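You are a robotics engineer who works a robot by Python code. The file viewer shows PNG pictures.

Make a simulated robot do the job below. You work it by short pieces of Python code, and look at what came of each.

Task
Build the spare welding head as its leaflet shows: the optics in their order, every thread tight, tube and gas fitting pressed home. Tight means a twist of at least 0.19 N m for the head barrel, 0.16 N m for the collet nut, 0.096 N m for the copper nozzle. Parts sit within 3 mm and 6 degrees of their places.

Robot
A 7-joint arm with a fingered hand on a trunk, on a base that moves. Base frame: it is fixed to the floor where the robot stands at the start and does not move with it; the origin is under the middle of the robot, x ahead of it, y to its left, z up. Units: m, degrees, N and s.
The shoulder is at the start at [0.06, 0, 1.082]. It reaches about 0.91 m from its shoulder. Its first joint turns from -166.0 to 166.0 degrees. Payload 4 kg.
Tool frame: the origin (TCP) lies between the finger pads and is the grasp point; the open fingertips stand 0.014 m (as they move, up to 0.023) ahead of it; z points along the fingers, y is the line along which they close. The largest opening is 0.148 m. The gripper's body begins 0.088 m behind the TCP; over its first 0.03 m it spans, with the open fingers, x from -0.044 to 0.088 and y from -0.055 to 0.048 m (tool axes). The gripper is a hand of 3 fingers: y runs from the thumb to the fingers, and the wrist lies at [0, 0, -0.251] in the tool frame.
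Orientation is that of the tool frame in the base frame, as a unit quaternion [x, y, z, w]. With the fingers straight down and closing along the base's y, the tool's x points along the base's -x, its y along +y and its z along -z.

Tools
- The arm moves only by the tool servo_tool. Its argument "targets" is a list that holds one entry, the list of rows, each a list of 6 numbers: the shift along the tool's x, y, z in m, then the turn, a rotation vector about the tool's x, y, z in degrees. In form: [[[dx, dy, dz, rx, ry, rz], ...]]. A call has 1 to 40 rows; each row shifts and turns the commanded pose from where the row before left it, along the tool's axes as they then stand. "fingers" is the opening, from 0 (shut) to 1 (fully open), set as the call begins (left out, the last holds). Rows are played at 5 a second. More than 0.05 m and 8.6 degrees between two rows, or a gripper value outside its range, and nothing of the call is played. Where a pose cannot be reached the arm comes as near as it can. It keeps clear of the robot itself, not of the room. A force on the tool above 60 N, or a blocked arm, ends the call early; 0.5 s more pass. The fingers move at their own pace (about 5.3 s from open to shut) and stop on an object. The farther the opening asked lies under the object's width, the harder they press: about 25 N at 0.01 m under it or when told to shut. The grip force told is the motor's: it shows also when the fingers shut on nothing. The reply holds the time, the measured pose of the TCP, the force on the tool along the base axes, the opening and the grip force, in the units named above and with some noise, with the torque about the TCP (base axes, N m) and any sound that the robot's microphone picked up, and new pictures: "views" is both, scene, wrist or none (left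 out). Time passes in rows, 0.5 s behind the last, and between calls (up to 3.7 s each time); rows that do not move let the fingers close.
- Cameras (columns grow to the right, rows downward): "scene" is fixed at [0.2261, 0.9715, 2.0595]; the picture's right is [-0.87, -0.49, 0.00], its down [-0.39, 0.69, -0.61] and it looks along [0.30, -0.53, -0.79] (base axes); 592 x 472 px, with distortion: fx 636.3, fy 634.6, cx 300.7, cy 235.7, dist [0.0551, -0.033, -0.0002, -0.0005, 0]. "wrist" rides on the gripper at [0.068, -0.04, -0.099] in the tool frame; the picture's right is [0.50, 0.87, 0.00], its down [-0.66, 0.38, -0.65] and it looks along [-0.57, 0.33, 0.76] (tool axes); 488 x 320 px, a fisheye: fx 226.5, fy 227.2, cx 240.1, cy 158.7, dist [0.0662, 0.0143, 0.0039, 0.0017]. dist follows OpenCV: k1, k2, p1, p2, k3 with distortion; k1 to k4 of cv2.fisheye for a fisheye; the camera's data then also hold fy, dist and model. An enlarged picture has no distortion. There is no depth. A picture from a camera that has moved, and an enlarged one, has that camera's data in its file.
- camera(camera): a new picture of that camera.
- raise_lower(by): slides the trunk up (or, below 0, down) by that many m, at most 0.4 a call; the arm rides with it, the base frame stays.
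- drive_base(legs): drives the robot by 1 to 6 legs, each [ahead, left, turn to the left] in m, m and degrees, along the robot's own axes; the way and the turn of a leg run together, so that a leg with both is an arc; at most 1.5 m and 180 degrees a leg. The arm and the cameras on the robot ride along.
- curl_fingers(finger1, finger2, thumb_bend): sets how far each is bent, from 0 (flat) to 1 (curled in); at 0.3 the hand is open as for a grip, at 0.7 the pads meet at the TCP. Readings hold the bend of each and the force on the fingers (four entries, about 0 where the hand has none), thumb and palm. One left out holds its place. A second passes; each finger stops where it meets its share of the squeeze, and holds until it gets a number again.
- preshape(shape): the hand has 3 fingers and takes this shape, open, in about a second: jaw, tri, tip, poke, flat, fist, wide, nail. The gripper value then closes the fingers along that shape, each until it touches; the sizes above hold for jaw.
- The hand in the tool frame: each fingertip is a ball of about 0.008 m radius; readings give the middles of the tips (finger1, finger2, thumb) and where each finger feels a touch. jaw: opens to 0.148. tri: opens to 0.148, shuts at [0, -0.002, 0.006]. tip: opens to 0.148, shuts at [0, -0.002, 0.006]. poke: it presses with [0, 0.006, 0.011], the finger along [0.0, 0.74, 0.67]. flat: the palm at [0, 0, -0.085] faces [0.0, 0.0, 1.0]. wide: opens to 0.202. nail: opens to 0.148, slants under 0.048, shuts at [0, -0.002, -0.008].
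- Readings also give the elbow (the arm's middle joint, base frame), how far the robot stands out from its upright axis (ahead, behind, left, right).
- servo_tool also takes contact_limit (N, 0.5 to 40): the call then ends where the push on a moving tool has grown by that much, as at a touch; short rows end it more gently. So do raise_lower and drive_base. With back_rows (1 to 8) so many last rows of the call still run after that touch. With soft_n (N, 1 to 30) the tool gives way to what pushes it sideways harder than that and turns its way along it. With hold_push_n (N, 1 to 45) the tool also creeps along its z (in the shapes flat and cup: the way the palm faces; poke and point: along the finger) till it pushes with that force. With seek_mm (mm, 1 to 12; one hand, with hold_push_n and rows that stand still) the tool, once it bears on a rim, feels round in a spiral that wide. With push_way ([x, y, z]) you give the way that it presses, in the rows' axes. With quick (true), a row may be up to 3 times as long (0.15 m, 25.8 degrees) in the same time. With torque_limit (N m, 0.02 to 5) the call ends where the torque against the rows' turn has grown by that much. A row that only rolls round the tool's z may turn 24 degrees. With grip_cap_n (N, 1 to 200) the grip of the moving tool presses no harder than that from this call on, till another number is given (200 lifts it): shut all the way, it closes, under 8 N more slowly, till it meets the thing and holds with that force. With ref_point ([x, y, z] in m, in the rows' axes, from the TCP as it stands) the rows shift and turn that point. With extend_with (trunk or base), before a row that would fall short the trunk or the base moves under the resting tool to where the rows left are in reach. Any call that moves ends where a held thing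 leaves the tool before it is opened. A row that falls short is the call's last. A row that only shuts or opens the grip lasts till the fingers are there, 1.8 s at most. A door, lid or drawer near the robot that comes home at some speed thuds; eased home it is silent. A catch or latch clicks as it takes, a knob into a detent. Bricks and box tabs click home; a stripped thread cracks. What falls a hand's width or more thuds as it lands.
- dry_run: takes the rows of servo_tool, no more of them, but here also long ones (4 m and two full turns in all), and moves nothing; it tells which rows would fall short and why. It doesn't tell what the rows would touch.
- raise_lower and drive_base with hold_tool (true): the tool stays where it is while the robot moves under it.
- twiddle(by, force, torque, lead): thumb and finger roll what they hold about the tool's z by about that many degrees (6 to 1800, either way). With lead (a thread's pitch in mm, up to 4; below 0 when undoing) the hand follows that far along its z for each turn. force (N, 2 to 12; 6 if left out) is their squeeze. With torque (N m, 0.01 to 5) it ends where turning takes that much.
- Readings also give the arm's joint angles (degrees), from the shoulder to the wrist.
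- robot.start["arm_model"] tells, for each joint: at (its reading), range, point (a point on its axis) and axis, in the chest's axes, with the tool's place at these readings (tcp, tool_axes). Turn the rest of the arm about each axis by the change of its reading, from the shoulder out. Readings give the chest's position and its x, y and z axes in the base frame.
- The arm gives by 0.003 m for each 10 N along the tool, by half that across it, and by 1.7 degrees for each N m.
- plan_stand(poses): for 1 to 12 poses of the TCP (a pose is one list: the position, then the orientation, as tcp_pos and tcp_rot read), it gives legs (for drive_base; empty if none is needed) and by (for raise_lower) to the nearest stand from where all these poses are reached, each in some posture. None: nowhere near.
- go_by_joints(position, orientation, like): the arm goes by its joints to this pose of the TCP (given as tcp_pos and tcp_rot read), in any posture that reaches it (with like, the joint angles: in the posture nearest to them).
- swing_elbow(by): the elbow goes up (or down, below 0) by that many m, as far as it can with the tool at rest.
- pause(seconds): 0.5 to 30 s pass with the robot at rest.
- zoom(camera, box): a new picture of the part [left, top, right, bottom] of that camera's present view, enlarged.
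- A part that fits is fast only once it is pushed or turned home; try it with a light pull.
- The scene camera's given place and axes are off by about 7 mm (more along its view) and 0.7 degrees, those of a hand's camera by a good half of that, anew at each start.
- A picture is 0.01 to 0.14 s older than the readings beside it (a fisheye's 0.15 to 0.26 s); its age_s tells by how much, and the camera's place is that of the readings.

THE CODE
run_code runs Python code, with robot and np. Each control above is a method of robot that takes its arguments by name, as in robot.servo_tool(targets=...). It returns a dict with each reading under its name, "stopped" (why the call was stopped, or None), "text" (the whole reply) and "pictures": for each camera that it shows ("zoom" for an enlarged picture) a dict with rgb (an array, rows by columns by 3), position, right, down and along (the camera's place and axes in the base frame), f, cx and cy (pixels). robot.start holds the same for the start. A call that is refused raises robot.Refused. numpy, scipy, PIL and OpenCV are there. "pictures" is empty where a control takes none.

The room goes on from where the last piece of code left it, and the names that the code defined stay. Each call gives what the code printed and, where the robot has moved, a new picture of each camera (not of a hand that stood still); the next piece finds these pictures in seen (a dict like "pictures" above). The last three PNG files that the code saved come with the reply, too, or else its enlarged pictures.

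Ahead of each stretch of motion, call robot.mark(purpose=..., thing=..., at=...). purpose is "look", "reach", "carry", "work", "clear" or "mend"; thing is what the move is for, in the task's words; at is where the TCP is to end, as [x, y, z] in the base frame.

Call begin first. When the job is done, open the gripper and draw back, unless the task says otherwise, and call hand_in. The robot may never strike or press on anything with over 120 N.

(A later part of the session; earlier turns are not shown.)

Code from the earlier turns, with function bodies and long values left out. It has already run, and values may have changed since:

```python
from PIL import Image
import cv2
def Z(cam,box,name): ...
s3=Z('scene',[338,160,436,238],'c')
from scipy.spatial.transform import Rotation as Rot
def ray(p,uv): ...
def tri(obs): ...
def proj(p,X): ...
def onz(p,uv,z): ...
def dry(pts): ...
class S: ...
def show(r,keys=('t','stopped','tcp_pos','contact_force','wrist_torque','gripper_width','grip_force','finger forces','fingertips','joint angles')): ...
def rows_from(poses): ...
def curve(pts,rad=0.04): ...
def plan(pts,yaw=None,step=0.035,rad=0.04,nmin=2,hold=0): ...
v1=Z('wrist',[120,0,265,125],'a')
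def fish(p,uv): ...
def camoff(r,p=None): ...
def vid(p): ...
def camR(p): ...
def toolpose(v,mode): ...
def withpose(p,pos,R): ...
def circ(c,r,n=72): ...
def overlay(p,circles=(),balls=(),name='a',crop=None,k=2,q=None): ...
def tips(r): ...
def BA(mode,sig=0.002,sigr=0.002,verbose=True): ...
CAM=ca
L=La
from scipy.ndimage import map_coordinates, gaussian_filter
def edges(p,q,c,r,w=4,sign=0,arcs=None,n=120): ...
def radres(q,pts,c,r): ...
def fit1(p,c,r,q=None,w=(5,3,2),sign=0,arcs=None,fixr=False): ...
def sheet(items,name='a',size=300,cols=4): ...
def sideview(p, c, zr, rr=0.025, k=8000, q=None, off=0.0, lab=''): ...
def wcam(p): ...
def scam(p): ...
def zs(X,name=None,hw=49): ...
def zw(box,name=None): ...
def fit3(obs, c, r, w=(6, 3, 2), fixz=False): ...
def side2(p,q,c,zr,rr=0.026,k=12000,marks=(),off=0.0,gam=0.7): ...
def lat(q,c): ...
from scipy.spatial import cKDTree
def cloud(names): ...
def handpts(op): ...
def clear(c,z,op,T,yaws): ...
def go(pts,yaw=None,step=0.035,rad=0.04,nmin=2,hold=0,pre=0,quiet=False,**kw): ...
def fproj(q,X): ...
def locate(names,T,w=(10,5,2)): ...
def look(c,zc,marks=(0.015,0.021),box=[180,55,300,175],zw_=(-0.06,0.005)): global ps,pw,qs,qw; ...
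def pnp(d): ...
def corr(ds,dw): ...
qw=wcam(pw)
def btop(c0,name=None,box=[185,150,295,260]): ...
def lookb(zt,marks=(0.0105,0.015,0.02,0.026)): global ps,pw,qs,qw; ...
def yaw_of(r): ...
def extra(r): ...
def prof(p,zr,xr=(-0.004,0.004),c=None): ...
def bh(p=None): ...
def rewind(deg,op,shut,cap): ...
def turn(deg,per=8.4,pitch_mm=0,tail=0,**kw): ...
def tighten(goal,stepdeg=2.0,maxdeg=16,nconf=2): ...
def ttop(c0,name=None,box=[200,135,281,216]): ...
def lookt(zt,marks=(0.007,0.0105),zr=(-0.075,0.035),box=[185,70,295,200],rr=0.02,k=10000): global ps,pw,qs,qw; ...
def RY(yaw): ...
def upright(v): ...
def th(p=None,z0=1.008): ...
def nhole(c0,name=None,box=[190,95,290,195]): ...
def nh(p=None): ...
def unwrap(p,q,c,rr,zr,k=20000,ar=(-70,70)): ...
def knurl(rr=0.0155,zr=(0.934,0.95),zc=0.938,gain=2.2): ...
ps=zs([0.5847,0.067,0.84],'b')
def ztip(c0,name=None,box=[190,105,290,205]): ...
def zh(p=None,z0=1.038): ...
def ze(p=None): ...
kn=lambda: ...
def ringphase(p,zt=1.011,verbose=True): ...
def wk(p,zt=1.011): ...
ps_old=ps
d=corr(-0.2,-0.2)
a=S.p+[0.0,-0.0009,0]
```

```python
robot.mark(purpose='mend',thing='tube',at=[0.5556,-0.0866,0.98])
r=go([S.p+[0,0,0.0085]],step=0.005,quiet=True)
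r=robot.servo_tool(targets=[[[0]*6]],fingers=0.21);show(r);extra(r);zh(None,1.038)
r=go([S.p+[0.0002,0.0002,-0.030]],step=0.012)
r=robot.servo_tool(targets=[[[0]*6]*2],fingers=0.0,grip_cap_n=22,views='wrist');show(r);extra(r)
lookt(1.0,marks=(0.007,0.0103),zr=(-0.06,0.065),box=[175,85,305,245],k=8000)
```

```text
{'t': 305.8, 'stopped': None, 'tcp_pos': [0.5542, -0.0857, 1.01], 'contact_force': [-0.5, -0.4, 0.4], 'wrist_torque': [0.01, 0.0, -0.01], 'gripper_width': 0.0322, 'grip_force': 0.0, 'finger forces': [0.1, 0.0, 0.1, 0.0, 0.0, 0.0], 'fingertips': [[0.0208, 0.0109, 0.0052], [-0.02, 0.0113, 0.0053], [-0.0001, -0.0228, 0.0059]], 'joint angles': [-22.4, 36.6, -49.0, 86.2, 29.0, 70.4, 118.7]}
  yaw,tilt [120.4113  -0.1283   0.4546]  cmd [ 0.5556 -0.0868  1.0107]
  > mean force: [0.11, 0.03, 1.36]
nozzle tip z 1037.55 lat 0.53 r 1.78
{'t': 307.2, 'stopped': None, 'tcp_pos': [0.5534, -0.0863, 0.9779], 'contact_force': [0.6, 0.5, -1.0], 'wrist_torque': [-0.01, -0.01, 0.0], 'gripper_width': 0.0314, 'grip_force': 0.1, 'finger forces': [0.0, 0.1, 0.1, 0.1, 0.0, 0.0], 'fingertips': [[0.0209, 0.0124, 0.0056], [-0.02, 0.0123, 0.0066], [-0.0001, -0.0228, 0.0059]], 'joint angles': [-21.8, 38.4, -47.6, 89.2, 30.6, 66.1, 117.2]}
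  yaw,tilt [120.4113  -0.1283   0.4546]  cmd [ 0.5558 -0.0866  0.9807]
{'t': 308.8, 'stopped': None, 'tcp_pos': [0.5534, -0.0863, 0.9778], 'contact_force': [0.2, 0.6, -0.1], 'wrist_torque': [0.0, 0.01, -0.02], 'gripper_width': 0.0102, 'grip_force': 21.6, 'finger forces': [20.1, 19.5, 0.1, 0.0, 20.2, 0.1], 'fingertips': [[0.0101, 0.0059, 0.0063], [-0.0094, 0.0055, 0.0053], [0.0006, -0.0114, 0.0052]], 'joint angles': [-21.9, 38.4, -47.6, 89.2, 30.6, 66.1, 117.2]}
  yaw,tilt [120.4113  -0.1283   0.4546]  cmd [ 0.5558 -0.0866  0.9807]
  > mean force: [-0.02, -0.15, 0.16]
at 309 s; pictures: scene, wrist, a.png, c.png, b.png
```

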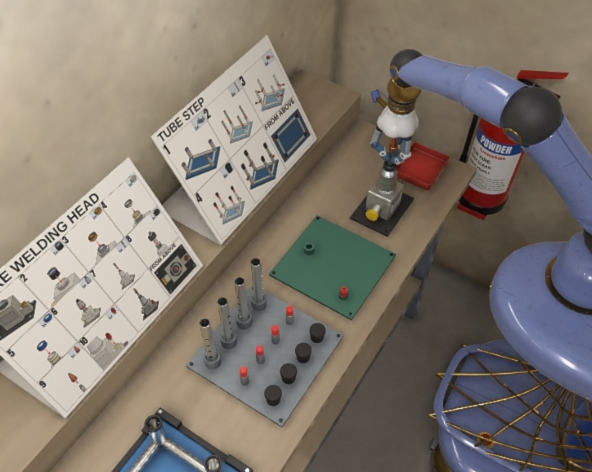

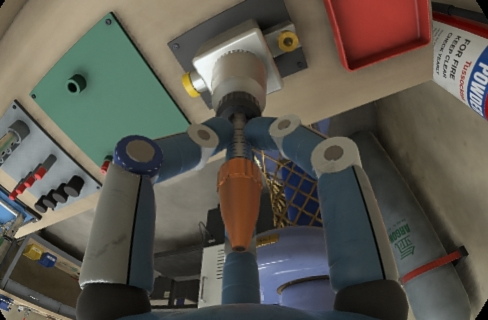

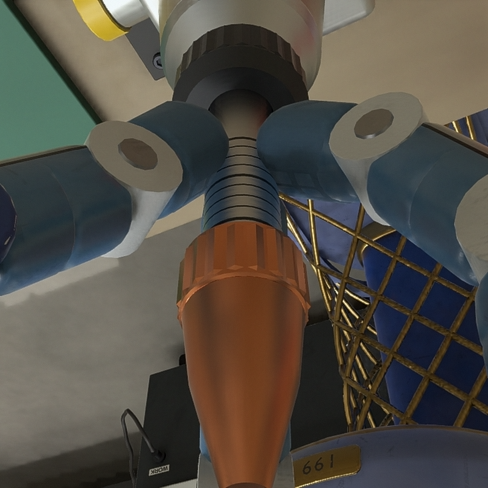

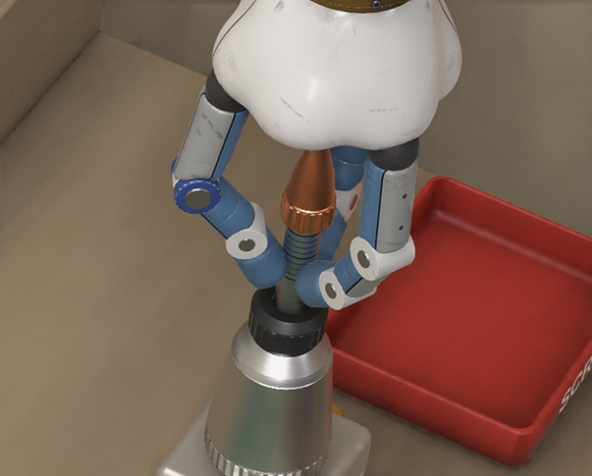

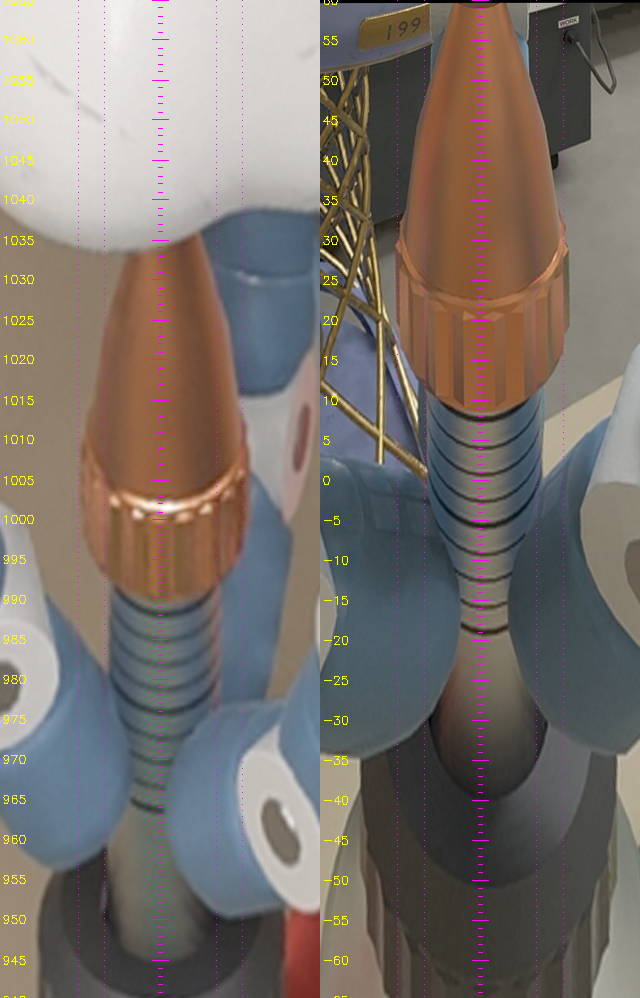

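```python
def rh(p=None):
    p=p or zs([0.556,-0.087,0.985]);z,v=prof(p,(0.9975,1.012),(-0.001,0.001));print('nozzle ring',round(1000*z[np.argmax(gaussian_filter(v,6))],2))
rh(ps_old);rh(ps)
a=S.p+[0.0003,0.0005,-0.0005]
r=go([a,a+[0,0,-0.008]],step=0.002,rad=0.0003,contact_limit=18,hold=2,views='wrist')
lookt(1.0,marks=(0.007,0.0103),zr=(-0.06,0.065),box=[175,85,305,245],k=8000);rh(ps)
```

```text
nozzle ring 999.7
nozzle ring 1001.7
{'t': 310.6, 'stopped': None, 'tcp_pos': [0.5542, -0.0867, 0.9768], 'contact_force': [-1.2, -0.9, 14.0], 'wrist_torque': [-0.07, -0.01, 0.0], 'gripper_width': 0.0108, 'grip_force': 22.0, 'finger forces': [24.0, 23.2, 0.1, 0.0, 21.8, 0.0], 'fingertips': [[0.01, 0.0063, 0.0055], [-0.0094, 0.0055, 0.0053], [0.0006, -0.0114, 0.0052]], 'joint angles': [-21.8, 38.7, -47.4, 89.2, 30.8, 65.7, 117.3]}
  yaw,tilt [120.4117  -0.3271   0.3408]  cmd [ 0.5561 -0.0861  0.9722]
  > mean force: [-2.01, -1.43, 15.3]
  > heard: snap
nozzle ring 999.8
at 311 s; pictures: scene, wrist, a.png, c.png, b.png
```

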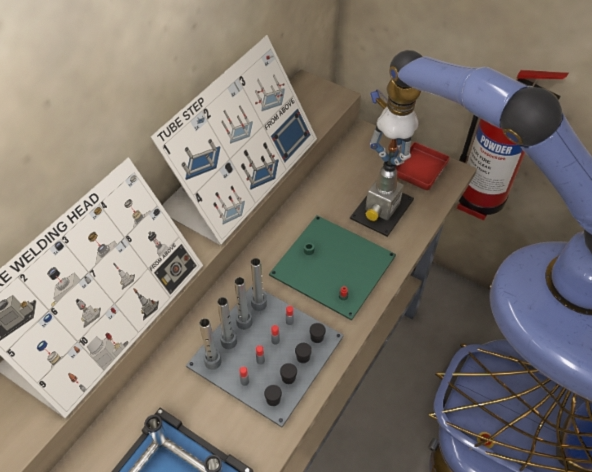

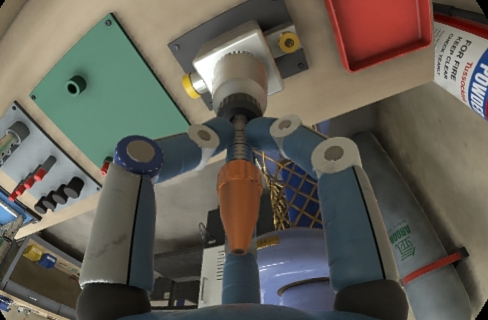

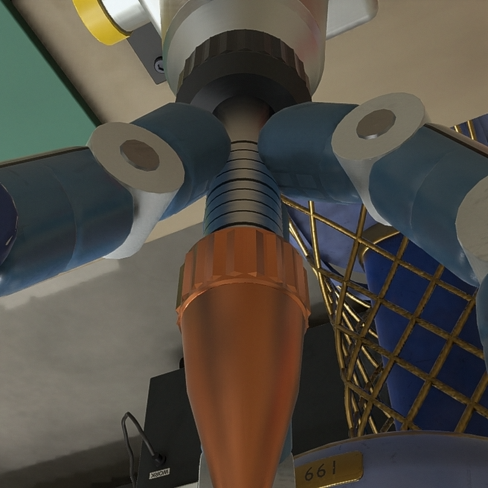

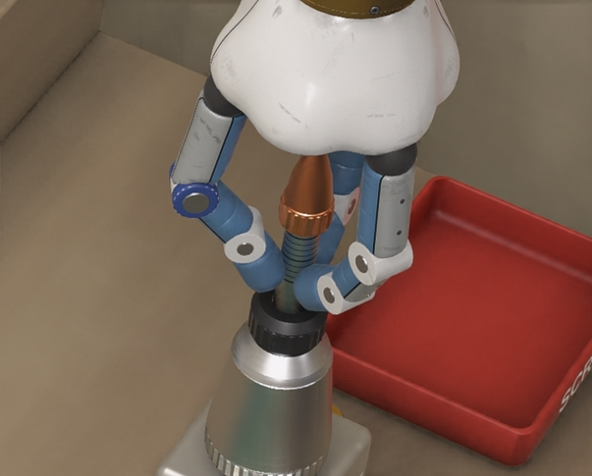

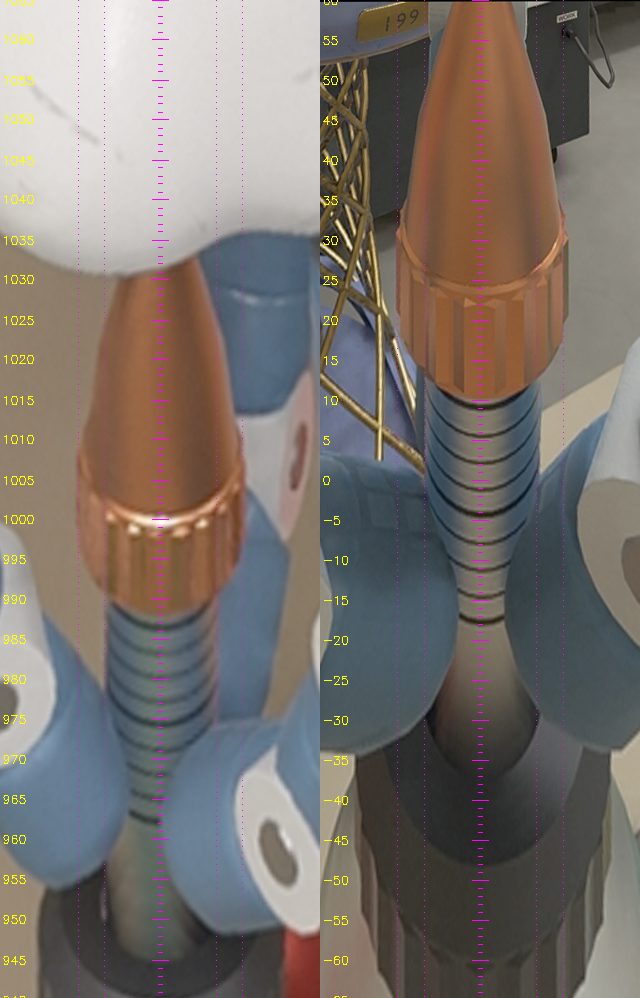

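```python
robot.mark(purpose='work',thing='tube',at=[0.5557,-0.0864,0.979])
r=go([S.p+[-0.0004,-0.0003,0.007]],step=0.0025,hold=3);fz=r['mean force'][2]
if fz>-1.6 and 'heard' not in r['text']:
    r=go([S.p+[0,0,min(0.002,(fz+2.0)/2200)]],step=0.001,hold=3)
rh()
```

```text
{'t': 312.1, 'stopped': None, 'tcp_pos': [0.5532, -0.0865, 0.9768], 'contact_force': [-2.9, -3.0, 0.0], 'wrist_torque': [-0.06, 0.03, 0.0], 'gripper_width': 0.0107, 'grip_force': 22.0, 'finger forces': [22.7, 20.7, 0.0, 0.0, 19.7, 0.0], 'fingertips': [[0.0096, 0.0057, 0.0067], [-0.0094, 0.0055, 0.0053], [0.0006, -0.0114, 0.0052]], 'joint angles': [-21.8, 38.6, -47.5, 89.0, 30.6, 66.1, 117.5]}
  yaw,tilt [120.5101   0.0284   0.4123]  cmd [ 0.5557 -0.0864  0.9792]
  > mean force: [-2.67, -1.82, -0.18]
{'t': 313.2, 'stopped': None, 'tcp_pos': [0.5532, -0.0865, 0.977], 'contact_force': [-2.6, -1.6, -0.3], 'wrist_torque': [0.02, 0.06, 0.01], 'gripper_width': 0.0107, 'grip_force': 22.5, 'finger forces': [22.1, 20.5, 0.1, 0.1, 19.0, 0.0], 'fingertips': [[0.0096, 0.0057, 0.0067], [-0.0094, 0.0055, 0.0053], [0.0006, -0.0114, 0.0052]], 'joint angles': [-21.8, 38.6, -47.5, 89.0, 30.6, 66.2, 117.4]}
  yaw,tilt [120.5101   0.0284   0.4123]  cmd [ 0.5557 -0.0864  0.98  ]
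  > mean force: [-3.2, -1.63, 0.05]
nozzle ring 999.85
at 313 s; pictures: scene, wrist, 470_zoom.png
```

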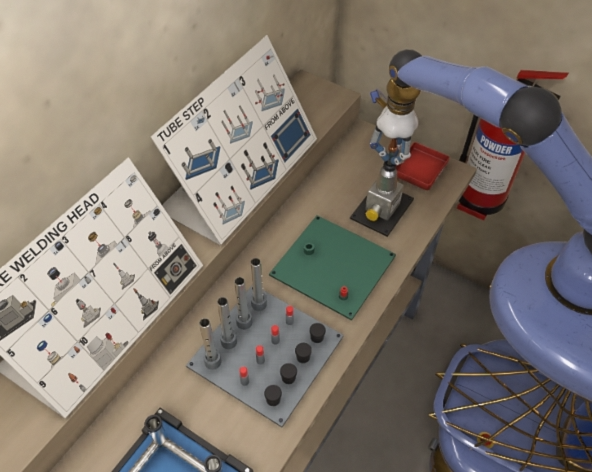

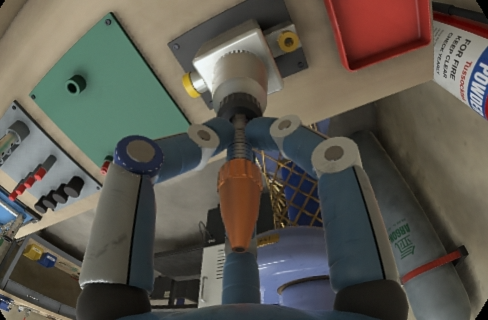

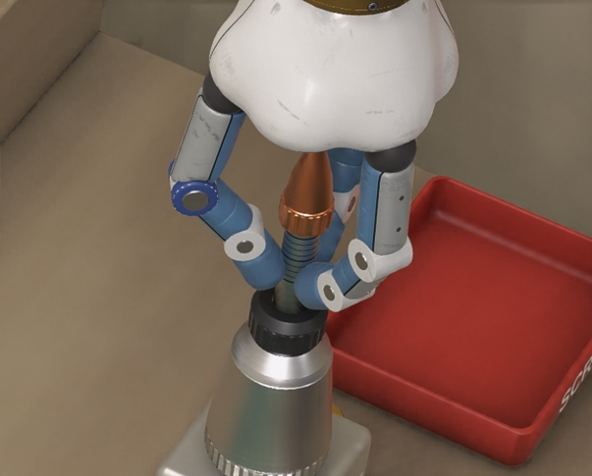

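```python
for i in range(3):
    f=r['mean force']
    r=go([S.p+[np.clip(f[0]/9000,-4e-4,4e-4),np.clip(f[1]/9000,-4e-4,4e-4),0.0006]],step=0.002,nmin=1,hold=3,quiet=True);print(r['tcp_pos']);rh()
    if r['mean force'][2]<-1.5 or 'heard' in r['text']: break
```

```text
> mean force: [-1.02, -2.5, 0.01]
[0.5529, -0.0865, 0.977]
nozzle ring 999.75
  > mean force: [-1.38, -1.22, -2.76]
[0.5529, -0.0867, 0.9772]
nozzle ring 999.85
at 315 s; pictures: scene, wrist, 473_zoom.png, 475_zoom.png
```

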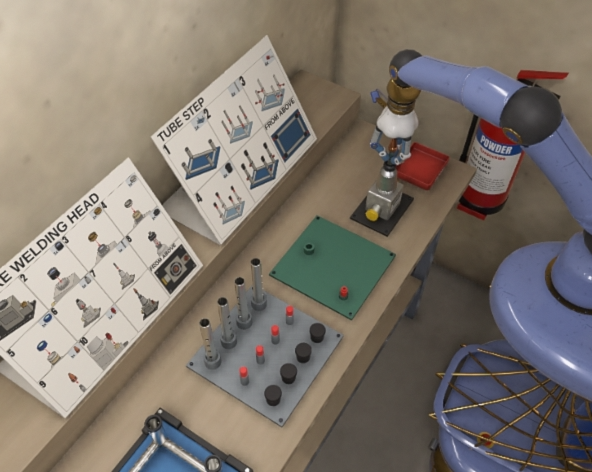

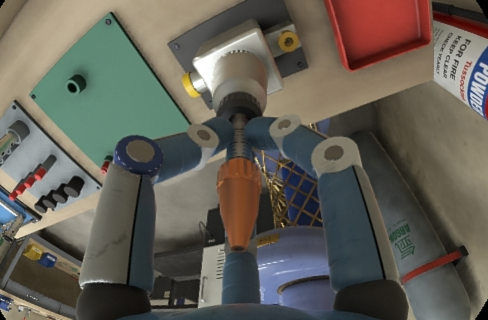

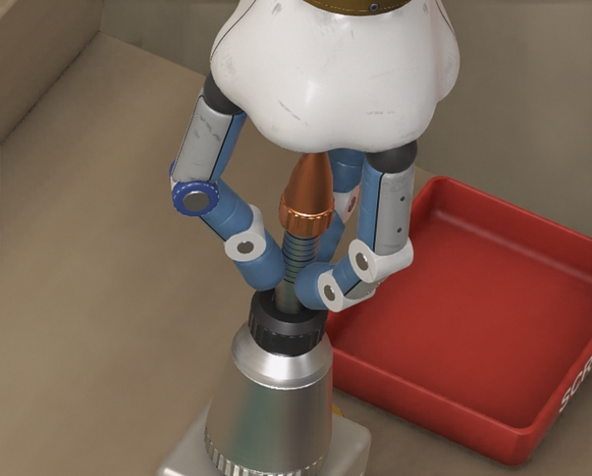

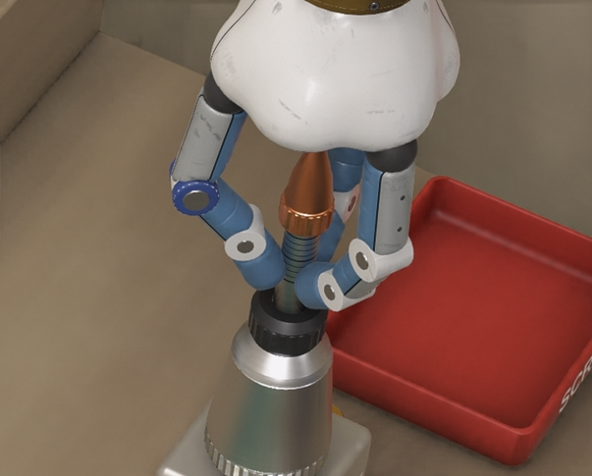

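```python
Rt=Rot.from_quat(r['tcp_rot']);Tt=np.array([0.5556,-0.0873,0.9765]);q=scam(ps)
def pin(q,uv,a,s,w,T=Tt,R=Rt):
    o,d=ray(q,uv);o=R.inv().apply(o-T);d=R.inv().apply(d);a=np.radians(a);n=np.array([-np.sin(a),np.cos(a),0]);X=o+d*(s*w-o@n)/(d@n);return np.round([1000*(X[0]*np.cos(a)+X[1]*np.sin(a)),1000*X[2]],1)
qf=wcam(robot.camera(camera='wrist')['pictures']['wrist'])
print('wrist J3',pin(qw,(136,153),-90,1,0.009,0),pin(qw,(372,124),30,-1,0.008,0))
print('wrist J2',pin(qf,fish(qf,(141,152)),-90,1,0.011,0),pin(qf,fish(qf,(336,153)),30,-1,0.010,0))
print('scene J2',pin(q,(194,200),-90,-1,0.011),pin(q,(366,264),150,1,0.010),'J3',pin(q,(246,248),-90,-1,0.009),pin(q,(332,295),150,1,0.008))
by=np.radians(-3.35);BX=np.array([np.cos(by),np.sin(by),0]);BY=np.array([-np.sin(by),np.cos(by),0]);BC=np.array([0.556,-0.087,0])
def drawbox(p,q,hx,hy,name):
    im=cv2.resize(p['rgb'],None,fx=2,fy=2,interpolation=cv2.INTER_CUBIC)
    C=[BC+BX*hx*i+BY*hy*j for i,j in((1,1),(1,-1),(-1,-1),(-1,1))]
    for i in range(4):
        for A,B in ((C[i]+[0,0,0.865],C[(i+1)%4]+[0,0,0.865]),(C[i]+[0,0,0.865],C[i]+[0,0,0.789])):
            for t in np.linspace(0,1,40): cv2.circle(im,tuple(int(v) for v in proj(q,A*(1-t)+B*t)*2+0.5),1,(255,0,255),-1)
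    for u in proj(q,circ(L['port'],0.011)): cv2.circle(im,tuple(int(v) for v in u*2+0.5),1,(255,0,255),-1)
    Image.fromarray(im).save(name+'.png')
drawbox(v1,CAM(v1),0.033,0.038,'a');drawbox(s3,CAM(s3),0.033,0.038,'b')
pp=zw([245,0,335,90],'c')
```

```text
wrist J3 [ 24.8 -15.7] [28.7 -9.3]
wrist J2 [ 45.9 -42.7] [ 44.4 -41.9]
scene J2 [ 46.5 -41.9] [ 48.5 -42.4] J3 [ 23. -14.] [ 31.3 -10. ]
at 315 s; pictures: a.png, b.png, c.png
```

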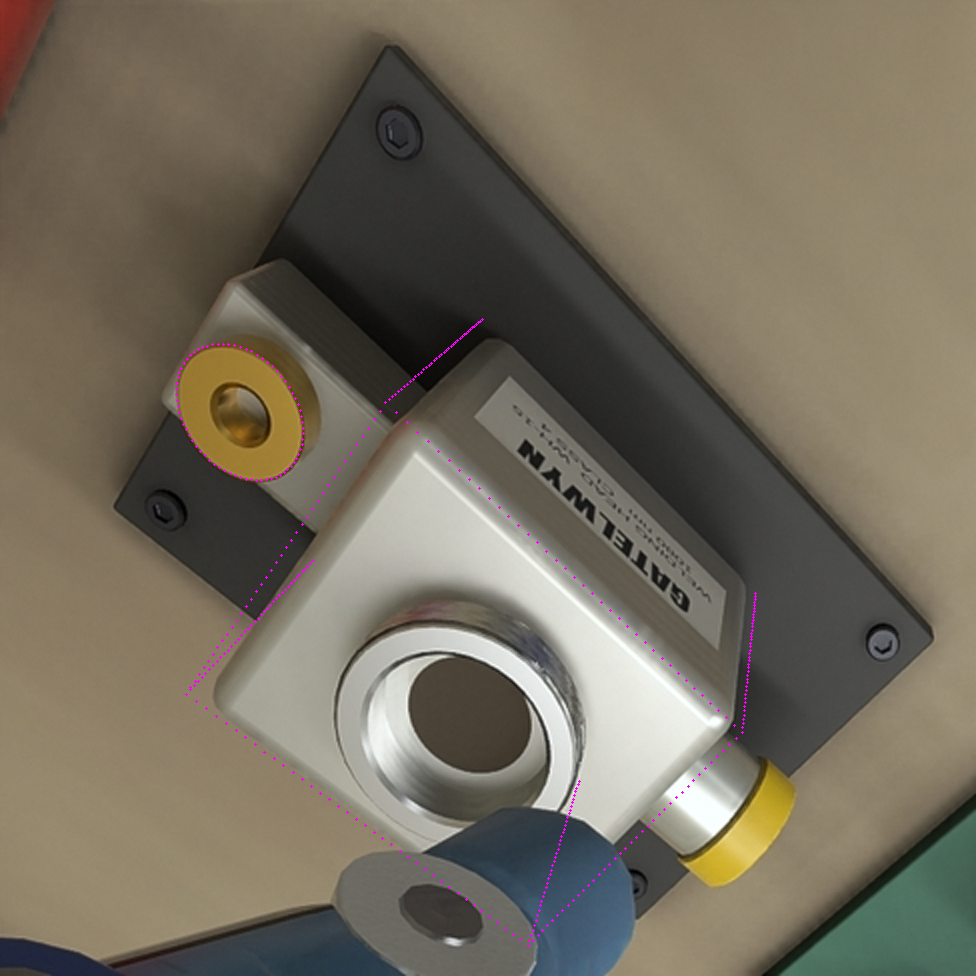

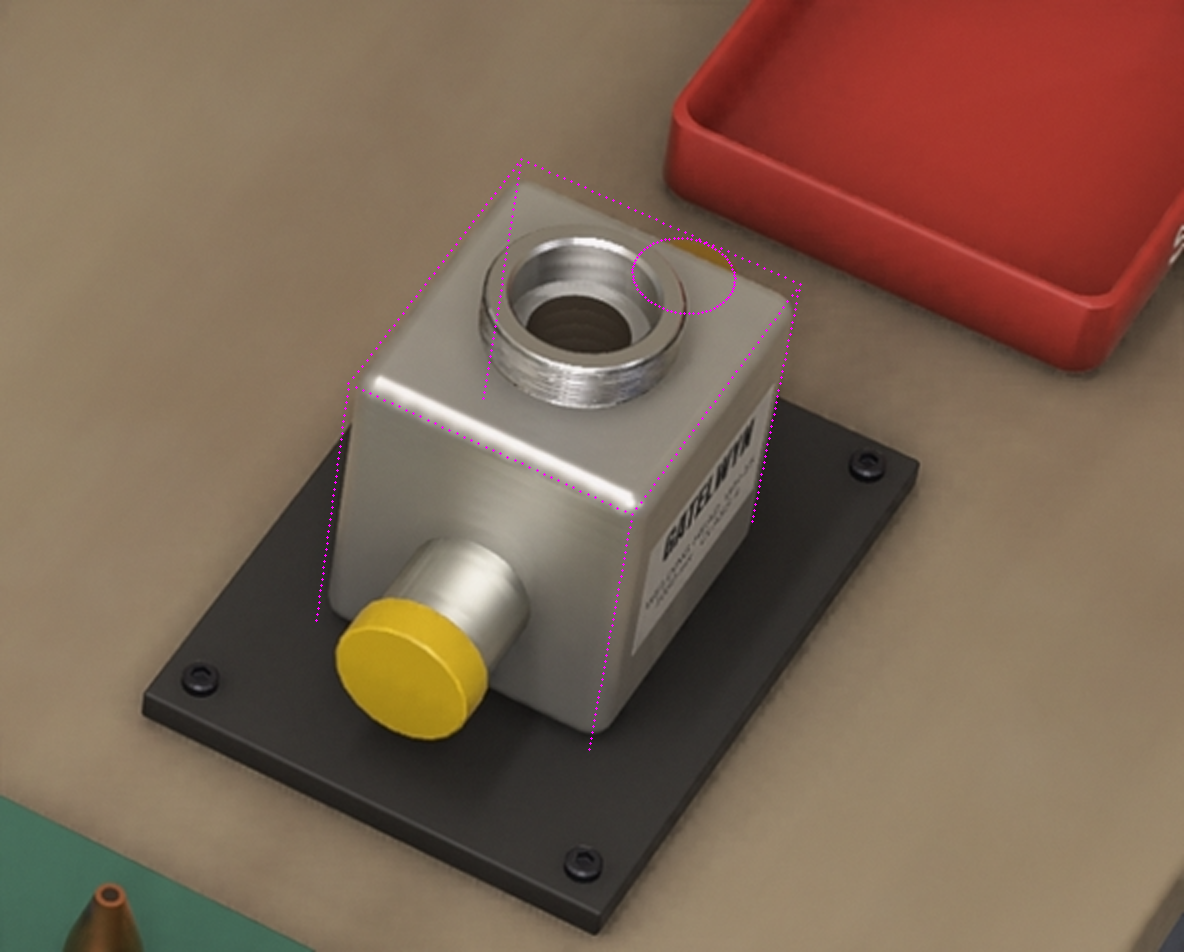

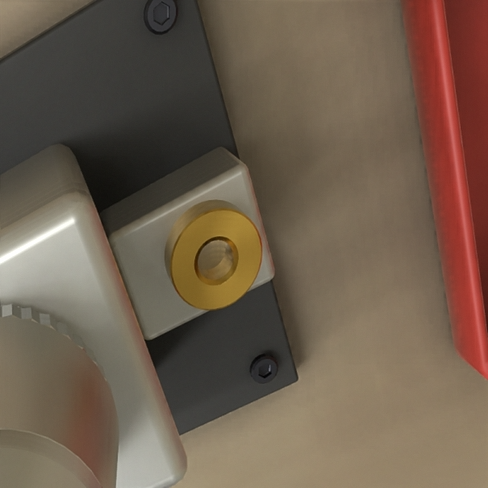

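```python
HEADP=np.array([(0.865,0.026),(0.876,0.026),(0.921,0.0205),(0.9335,0.013),(0.9355,0.013),(0.936,0.0155),(0.9515,0.0155),(0.952,0.007),(0.997,0.007),(0.9975,0.0105),(1.01,0.0105),(1.038,0.003)])
hc=np.vstack([circ([0.556,-0.087,z],np.interp(z,*HEADP.T),72) for z in np.arange(0.865,1.0385,0.001)]);HT=cKDTree(hc)
def sdf(X):
    d=X-BC;u=np.c_[np.abs(d@BX)-0.032,np.abs(d@BY)-0.036,d[:,2]-0.865];box=np.linalg.norm(np.maximum(u,0),axis=1)+np.minimum(u.max(1),0)
    u=np.c_[np.hypot(*(X[:,:2]-L['port'][:2]).T)-0.011,X[:,2]-0.83];port=np.linalg.norm(np.maximum(u,0),axis=1)+np.minimum(u.max(1),0)
    return np.c_[box,HT.query(X)[0],port]
def hand(tr):
    t=(tr-11.3)/17.7;P=[]
    for a in(-90,30,150):
        j3=(24+16*t,-15+2*t,10) if a==-90 else (30+14*t,-9.7+1.7*t,9.5)
        ch=np.array([(36,-88,10),(46.4+9.6*t,-42-2*t,11.5),j3,(tr,5.3,8.3)])/1000
        for i in range(3):
            for s in np.linspace(0,1,12):
                rr,z,w=ch[i]*(1-s)+ch[i+1]*s;P.append((rr*np.cos(np.radians(a)),rr*np.sin(np.radians(a)),z,w))
    F=np.array(P);B=np.vstack([circ([0,0,z],0.049 if z>-0.137 else 0.036,60) for z in np.arange(-0.085,-0.28,-0.004)])
    return F,B
def RT(yaw,tilt): return Rot.from_rotvec(BX*np.radians(tilt))*RY(yaw)
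PORT=np.array([0.5526,-0.1450,0.8298])
for yaw in (-3.35,116.65):
  for h in (0.0125,0.0205):
    for tilt in (0,8,12,15,18,22,26):
        R=RT(yaw,tilt);out=[]
        for tr in ((12.8,18.5) if h<0.015 else (10.8,16.5)):
            F,B=hand(tr);T=PORT+[0,0,h]-R.apply([0,0,0.0053])
            f=np.min([(sdf(T+[0,0,dz]+R.apply(F[:,:3]))-F[:,3:]).min(0) for dz in np.arange(0,0.05,0.003)],0);b=min(sdf(T+[0,0,dz]+R.apply(B)).min() for dz in np.arange(0,0.05,0.005))
            out.append(np.round(np.r_[f,b]*1000,1))
        print(yaw,h,tilt,'shut[box,head,port,palm]',out[0],'open',out[1])
```

```text
-3.35 0.0125 0 shut[box,head,port,palm] [-5.6 14.7  4.1  0.4] open [-6.7 15.2  6.   0.4]
-3.35 0.0125 8 shut[box,head,port,palm] [-1.8 16.7  2.3  6.7] open [-3.8 16.4  3.8  6.7]
-3.35 0.0125 12 shut[box,head,port,palm] [-0.  17.5  1.4 13.5] open [-2.1 17.   2.7 13.5]
-3.35 0.0125 15 shut[box,head,port,palm] [ 1.3 18.   0.8 18.7] open [-1.  17.3  1.8 18.7]
-3.35 0.0125 18 shut[box,head,port,palm] [ 2.4 18.5  0.1 23.9] open [ 0.  17.5  0.9 23.9]
-3.35 0.0125 22 shut[box,head,port,palm] [ 3.7 19.  -0.8 31. ] open [ 1.4 17.8 -0.2 31. ]
-3.35 0.0125 26 shut[box,head,port,palm] [ 5.1 19.2 -1.6 38.2] open [ 2.8 18.  -1.4 38.2]
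-3.35 0.0205 0 shut[box,head,port,palm] [-2.4 14.5 12.   0.4] open [-4.5 15.  12.7  0.4]
-3.35 0.0205 8 shut[box,head,port,palm] [ 0.3 16.7 10.5  6.7] open [-2.  16.5 10.4  6.7]
-3.35 0.0205 12 shut[box,head,port,palm] [ 1.7 17.7  9.8 13.5] open [-0.5 17.2  9.3 13.5]
-3.35 0.0205 15 shut[box,head,port,palm] [ 2.8 18.3  9.2 18.7] open [ 0.6 17.6  8.4 18.7]
-3.35 0.0205 18 shut[box,head,port,palm] [ 3.8 18.8  8.7 23.9] open [ 1.7 17.9  7.6 23.9]
-3.35 0.0205 22 shut[box,head,port,palm] [ 5.3 19.4  8.  31. ] open [ 3.1 18.1  6.4 31. ]
-3.35 0.0205 26 shut[box,head,port,palm] [ 6.6 19.8  7.3 38.2] open [ 4.4 18.4  5.3 38.2]
116.65 0.0125 0 shut[box,head,port,palm] [-5.6 14.   4.1  0.4] open [-6.7 14.3  6.   0.4]
116.65 0.0125 8 shut[box,head,port,palm] [-1.8 16.7  2.3  6.7] open [-3.8 16.5  3.8  6.7]
116.65 0.0125 12 shut[box,head,port,palm] [-0.  17.5  1.4 13.5] open [-2.1 17.   2.7 13.5]
116.65 0.0125 15 shut[box,head,port,palm] [ 1.3 18.   0.8 18.7] open [-1.  17.3  1.8 18.7]
116.65 0.0125 18 shut[box,head,port,palm] [ 2.4 18.5  0.1 23.9] open [ 0.  17.5  0.9 23.9]
116.65 0.0125 22 shut[box,head,port,palm] [ 3.7 19.  -0.8 31. ] open [ 1.4 17.8 -0.2 31. ]
116.65 0.0125 26 shut[box,head,port,palm] [ 5.1 19.2 -1.6 38.2] open [ 2.8 18.  -1.4 38.2]
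116.65 0.0205 0 shut[box,head,port,palm] [-2.4 14.  12.   0.4] open [-4.5 14.2 12.7  0.4]
116.65 0.0205 8 shut[box,head,port,palm] [ 0.3 16.7 10.5  6.7] open [-2.  16.5 10.4  6.7]
116.65 0.0205 12 shut[box,head,port,palm] [ 1.7 17.7  9.8 13.5] open [-0.5 17.2  9.3 13.5]
116.65 0.0205 15 shut[box,head,port,palm] [ 2.8 18.3  9.2 18.7] open [ 0.6 17.6  8.4 18.7]
116.65 0.0205 18 shut[box,head,port,palm] [ 3.8 18.9  8.7 23.9] open [ 1.7 17.9  7.6 23.9]
116.65 0.0205 22 shut[box,head,port,palm] [ 5.3 19.4  8.  31. ] open [ 3.1 18.1  6.4 31. ]
116.65 0.0205 26 shut[box,head,port,palm] [ 6.6 19.8  7.3 38.2] open [ 4.4 18.4  5.3 38.2]
at 315 s; pictures: none, as the robot has not moved
```

```python
RF=RT(116.65,15);GP=RF.apply([0,0,0.0053]);FIT0=np.array([0.5204,0.2102,0.798])
Tg=FIT0+[0,0,0.0135]-GP;Tp=PORT+[0,0,0.0135]-GP;print(Tg,Tp)
print(robot.dry_run(targets=[rows_from([(np.array([S.p[0],S.p[1],1.09]),S.R),(Tg+[0,0,0.1],RF),(Tg,RF),(Tg+[0,0,0.1],RF),(np.array([0.43,0.0,0.93]),RF),(np.array([0.43,-0.2,0.93]),RF),(Tp+[0,0,0.05],RF),(Tp,RF)])])['text'])
robot.mark(purpose='clear',thing='tube',at=list(map(float,S.p)))
r=robot.servo_tool(targets=[[[0]*6]],fingers=0.235);show(r);extra(r);rh()
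assert r['gripper_width']>0.031
robot.mark(purpose='reach',thing='gas fitting',at=list(map(float,Tg)))
r=go([[S.p[0],S.p[1],1.092],[Tg[0],Tg[1],1.03],Tg+[0,0,0.04]],yaw=RF,rad=0.025,hold=2,views='wrist')
ps=zs([0.5204,0.2102,0.84],'b');pn=zs([0.556,-0.087,0.985],'c')
```

```text
[0.5203 0.2088 0.8166] [ 0.5525 -0.1464  0.8484]
every row is in reach
fingertips at the last pose, as now bent (base frame): [[0.55, -0.154, 0.838], [0.542, -0.138, 0.843], [0.562, -0.138, 0.843]]
{'t': 316.4, 'stopped': None, 'tcp_pos': [0.5529, -0.0859, 0.9799], 'contact_force': [-0.1, 0.5, 0.1], 'wrist_torque': [0.0, 0.02, -0.02], 'gripper_width': 0.0355, 'grip_force': 0.1, 'finger forces': [0.1, 0.0, 0.0, 0.1, 0.0, 0.0], 'fingertips': [[0.0218, 0.0134, 0.0062], [-0.0219, 0.0129, 0.0055], [0.0007, -0.025, 0.006]], 'joint angles': [-21.9, 38.3, -47.6, 89.0, 30.5, 66.3, 117.4]}
  yaw,tilt [120.5107  -0.128    0.455 ]  cmd [ 0.5553 -0.0869  0.9812]
  > mean force: [-0.64, -0.43, -2.32]
nozzle ring 999.85
{'t': 321.3, 'stopped': None, 'tcp_pos': [0.519, 0.2104, 0.8569], 'contact_force': [-0.5, -0.2, 0.0], 'wrist_torque': [0.01, 0.02, 0.02], 'gripper_width': 0.0355, 'grip_force': 0.1, 'finger forces': [0.0, 0.0, 0.0, 0.1, 0.1, 0.1], 'fingertips': [[0.0218, 0.0134, 0.0062], [-0.0219, 0.0129, 0.0055], [0.0007, -0.025, 0.006]], 'joint angles': [-41.9, 43.7, -32.8, 100.6, 52.3, 48.0, 132.4]}
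  yaw,tilt [116.8208  -0.7222  15.2074]  cmd [0.5203 0.2088 0.8566]
  > mean force: [-0.21, 0.03, -0.63]
at 321 s; pictures: scene, wrist, b.png, c.png
```

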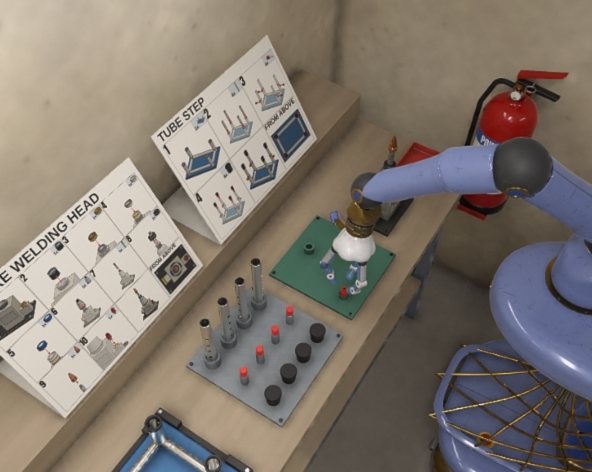

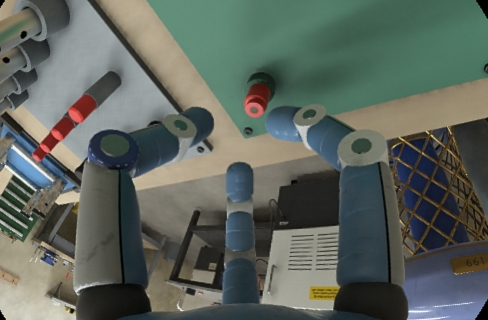

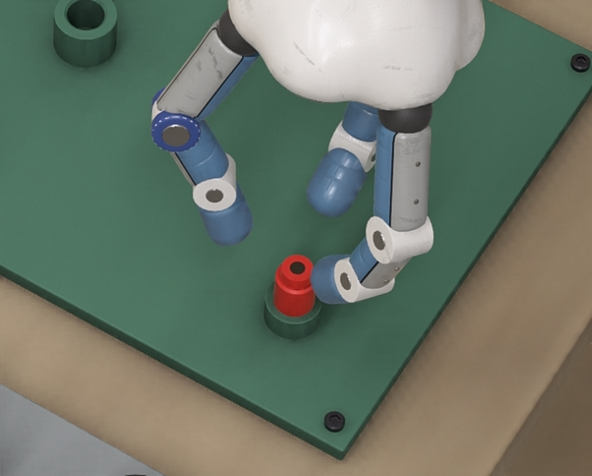

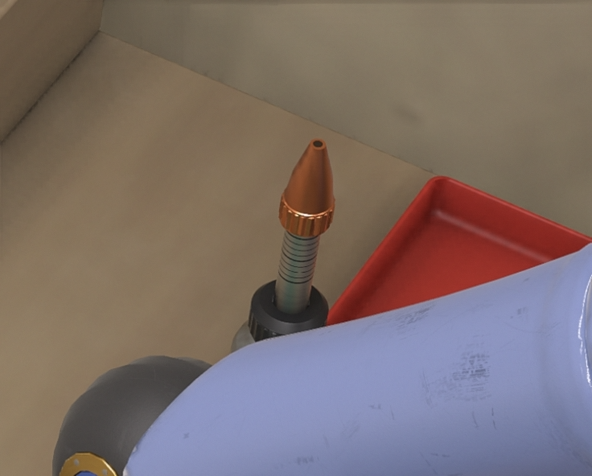

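```python
zh(pn,1.038)
def ftop(c0,name=None):
    qf=wcam(robot.camera(camera='wrist')['pictures']['wrist']);u=fproj(qf,c0);p=zw([int(u[0]-40),int(u[1]-50),int(u[0]+41),int(u[1]+31)]);q=wcam(p)
    im=p['rgb'].astype(float);red=(im[...,0]>1.6*im[...,1])&(im[...,0]>45)
    from scipy.ndimage import binary_fill_holes,label,center_of_mass,binary_opening
    lab,n=label(binary_opening(binary_fill_holes(red)&~red,iterations=2));k=1+np.argmax([(lab==i+1).sum() for i in range(n)]);v,uu=center_of_mass(lab==k)
    c,rr,pts,e=fit1(p,onz(q,(uu,v),c0[2]),0.003,q=q,w=(5,3,2));X=q['position']+(c-q['position'])*0.00299/rr
    print('fit top',c,round(rr*1000,3),len(pts),round(e,2),'by size',X)
    if name: overlay(p,[(X,0.003),(X,0.006),(X-[0,0,0.0065],0.008),(X-[0,0,0.0235],0.008)],[],name,q=q,k=2)
    return X,p
X,p_=ftop(L['fit']-S.p)
T=pnp({'C':(247,131),'fit':(254.5,109.5)});print(L['fit']-X)
X=(X+L['fit']-T)/2
d=X-[0,0,0.0238-0.0135]-GP;print(d);assert np.abs(d[:2]).max()<0.004 and -0.044<d[2]<-0.036
a=S.p+[d[0],d[1],-0.012]
r=go([a,S.p+d],step=0.008,rad=0.006,contact_limit=3.5,fingers=0.175,hold=1,views='wrist')
X0,pf0=ftop(GP+[0,0,0.0103],'a');print('wanted',GP+[0,0,0.0103]);ps=zs([0.5204,0.2102,0.82],'b')
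```

```text
nozzle tip z 1037.63 lat 0.24 r 1.82
fit top [ 0.0001 -0.0021 -0.0349] 2.99 120 0.0 by size [ 0.0001 -0.0021 -0.0348]
pnp [0.5177 0.2144 0.8529] [ 1.2  0.3 -0.8 -0.2]
[0.5204 0.2123 0.8566]
[ 0.0014 -0.0045 -0.0382]
Traceback (most recent call last):
  File "code103", line 14, in <module>
    d=X-[0,0,0.0238-0.0135]-GP;print(d);assert np.abs(d[:2]).max()<0.004 and -0.044<d[2]<-0.036
                                               ^^^^^^^^^^^^^^^^^^^^^^^^^^^^^^^^^^^^^^^^^^^^^^^^
AssertionError
at 321 s; pictures: 487_zoom.png
```

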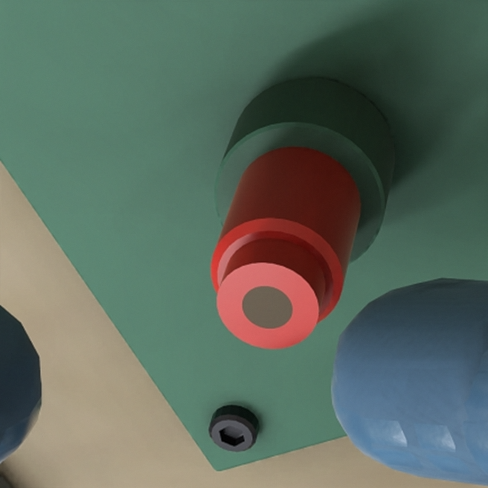

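```python
X,p_=ftop(L['fit']-S.p);print('screw C predicted',proj(wcam(p_),L['C']-L['fit']+X),'seen (233,434)')
d=X-[0,0,0.0238-0.0135]-GP;print(d);assert np.abs(d[:2]).max()<0.004 and -0.044<d[2]<-0.036
a=S.p+[d[0],d[1],-0.012]
r=go([a,S.p+d],step=0.008,rad=0.006,contact_limit=3.5,fingers=0.175,hold=1,views='wrist')
X0,pf0=ftop(GP+[0,0,0.0103],'a');print('wanted',GP+[0,0,0.0103]);ps=zs([0.5204,0.2102,0.82],'b')
```

```text
fit top [ 0.0001 -0.0021 -0.0349] 2.99 120 0.0 by size [ 0.0001 -0.0021 -0.0349]
screw C predicted [235.2309 428.5913] seen (233,434)
[ 0.     -0.0035 -0.04  ]
{'t': 323.5, 'stopped': None, 'tcp_pos': [0.5194, 0.2081, 0.8175], 'contact_force': [0.1, -0.4, 0.1], 'wrist_torque': [-0.02, -0.01, 0.01], 'gripper_width': 0.0251, 'grip_force': 0.1, 'finger forces': [0.1, 0.0, 0.0, 0.0, 0.1, 0.0], 'fingertips': [[0.0181, 0.0093, 0.0068], [-0.0171, 0.0104, 0.0063], [0.0009, -0.0209, 0.0065]], 'joint angles': [-39.2, 48.1, -29.5, 100.5, 56.0, 44.3, 128.3]}
  yaw,tilt [116.8371  -0.8564  14.9917]  cmd [0.5204 0.2054 0.8166]
fit top [-0.0003  0.0004  0.0052] 2.951 120 0.0 by size [-0.0012  0.0013  0.0041]
wanted [0.0001 0.0014 0.0052]
at 324 s; pictures: scene, wrist, a.png, b.png
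```

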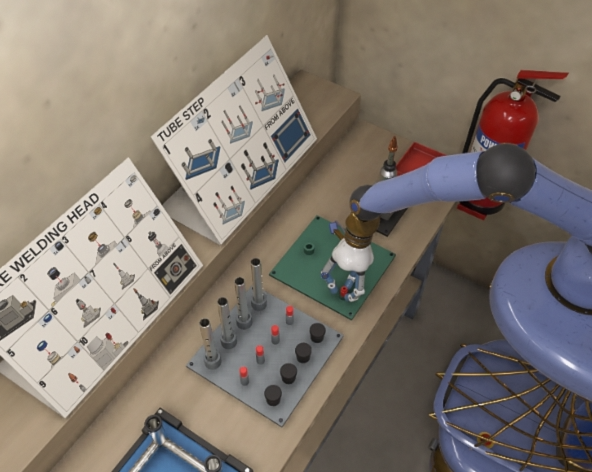

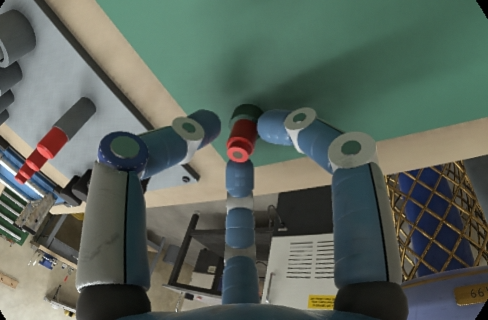

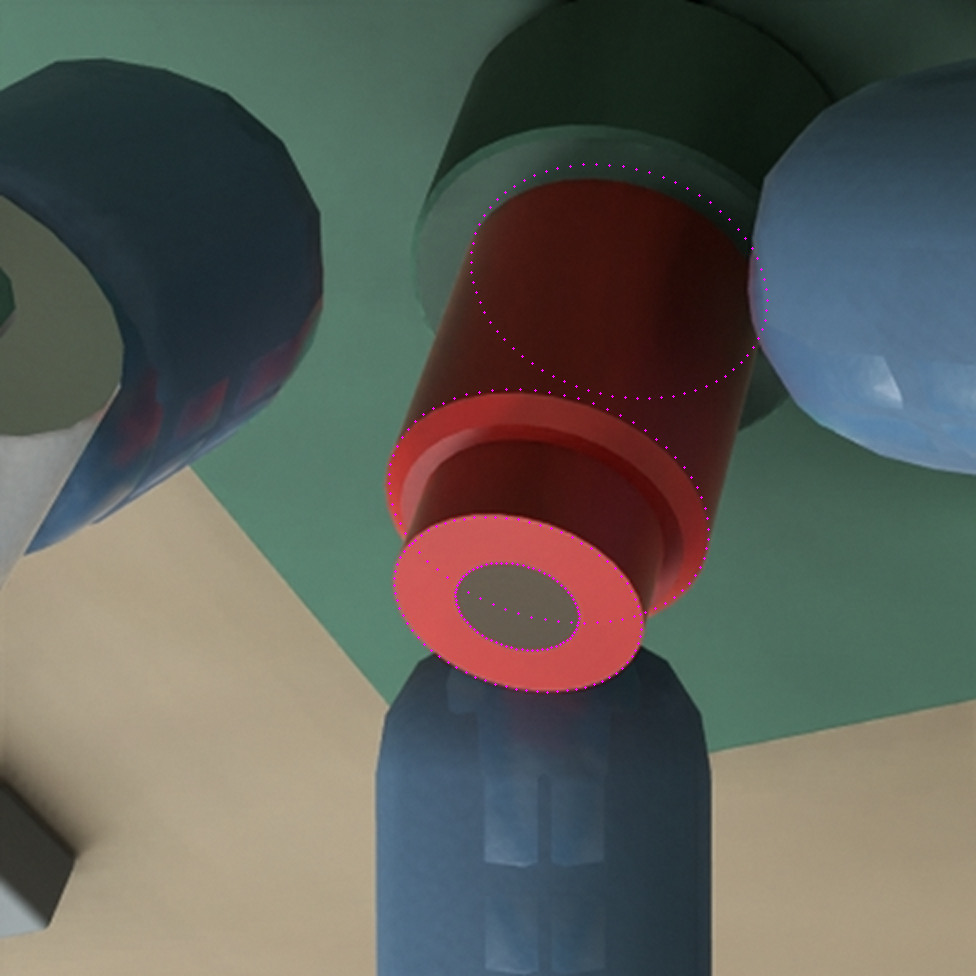

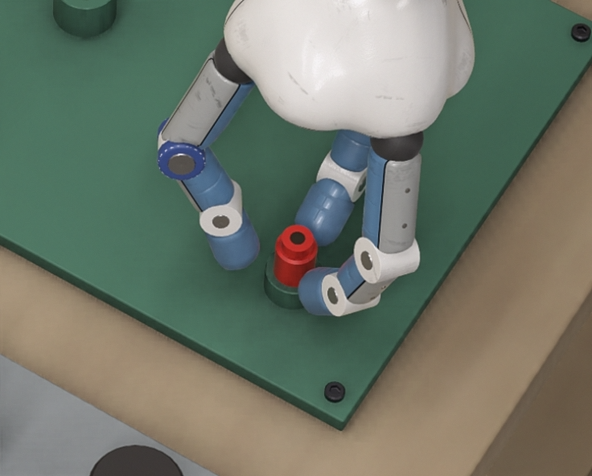

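```python
r=go([S.p+[-0.0011,-0.0003,-0.0013]],nmin=1,quiet=True)
r=robot.servo_tool(targets=[[[0]*6]*2],fingers=0.0,grip_cap_n=7);show(r);print(r.get('touch'))
X1,pf1=ftop(GP+[0,0,0.0103],'a');ps=zs([0.5204,0.2102,0.82],'b')
```

```text
{'t': 325.4, 'stopped': None, 'tcp_pos': [0.5185, 0.2064, 0.8163], 'contact_force': [1.4, -2.1, 1.9], 'wrist_torque': [-0.05, -0.01, 0.0], 'gripper_width': 0.01, 'grip_force': 7.0, 'finger forces': [8.2, 6.2, 0.1, 0.1, 7.3, 0.0], 'fingertips': [[0.0114, 0.0072, 0.0062], [-0.0122, 0.0078, 0.006], [-0.0002, -0.0126, 0.006]], 'joint angles': [-39.2, 48.1, -29.5, 100.8, 56.1, 44.1, 128.1]}
  yaw,tilt [116.8457  -0.9158  15.0886]  cmd [0.5193 0.2051 0.8153]
[[0.009, 0.006, 0.0099], [-0.0066, 0.0049, 0.0043], [0.0, -0.0066, 0.0062]]
fit top [-0.0038  0.0016  0.0052] 3.081 89 0.87 by size [-0.0018 -0.0004  0.0076]
at 325 s; pictures: scene, wrist, a.png, b.png
```

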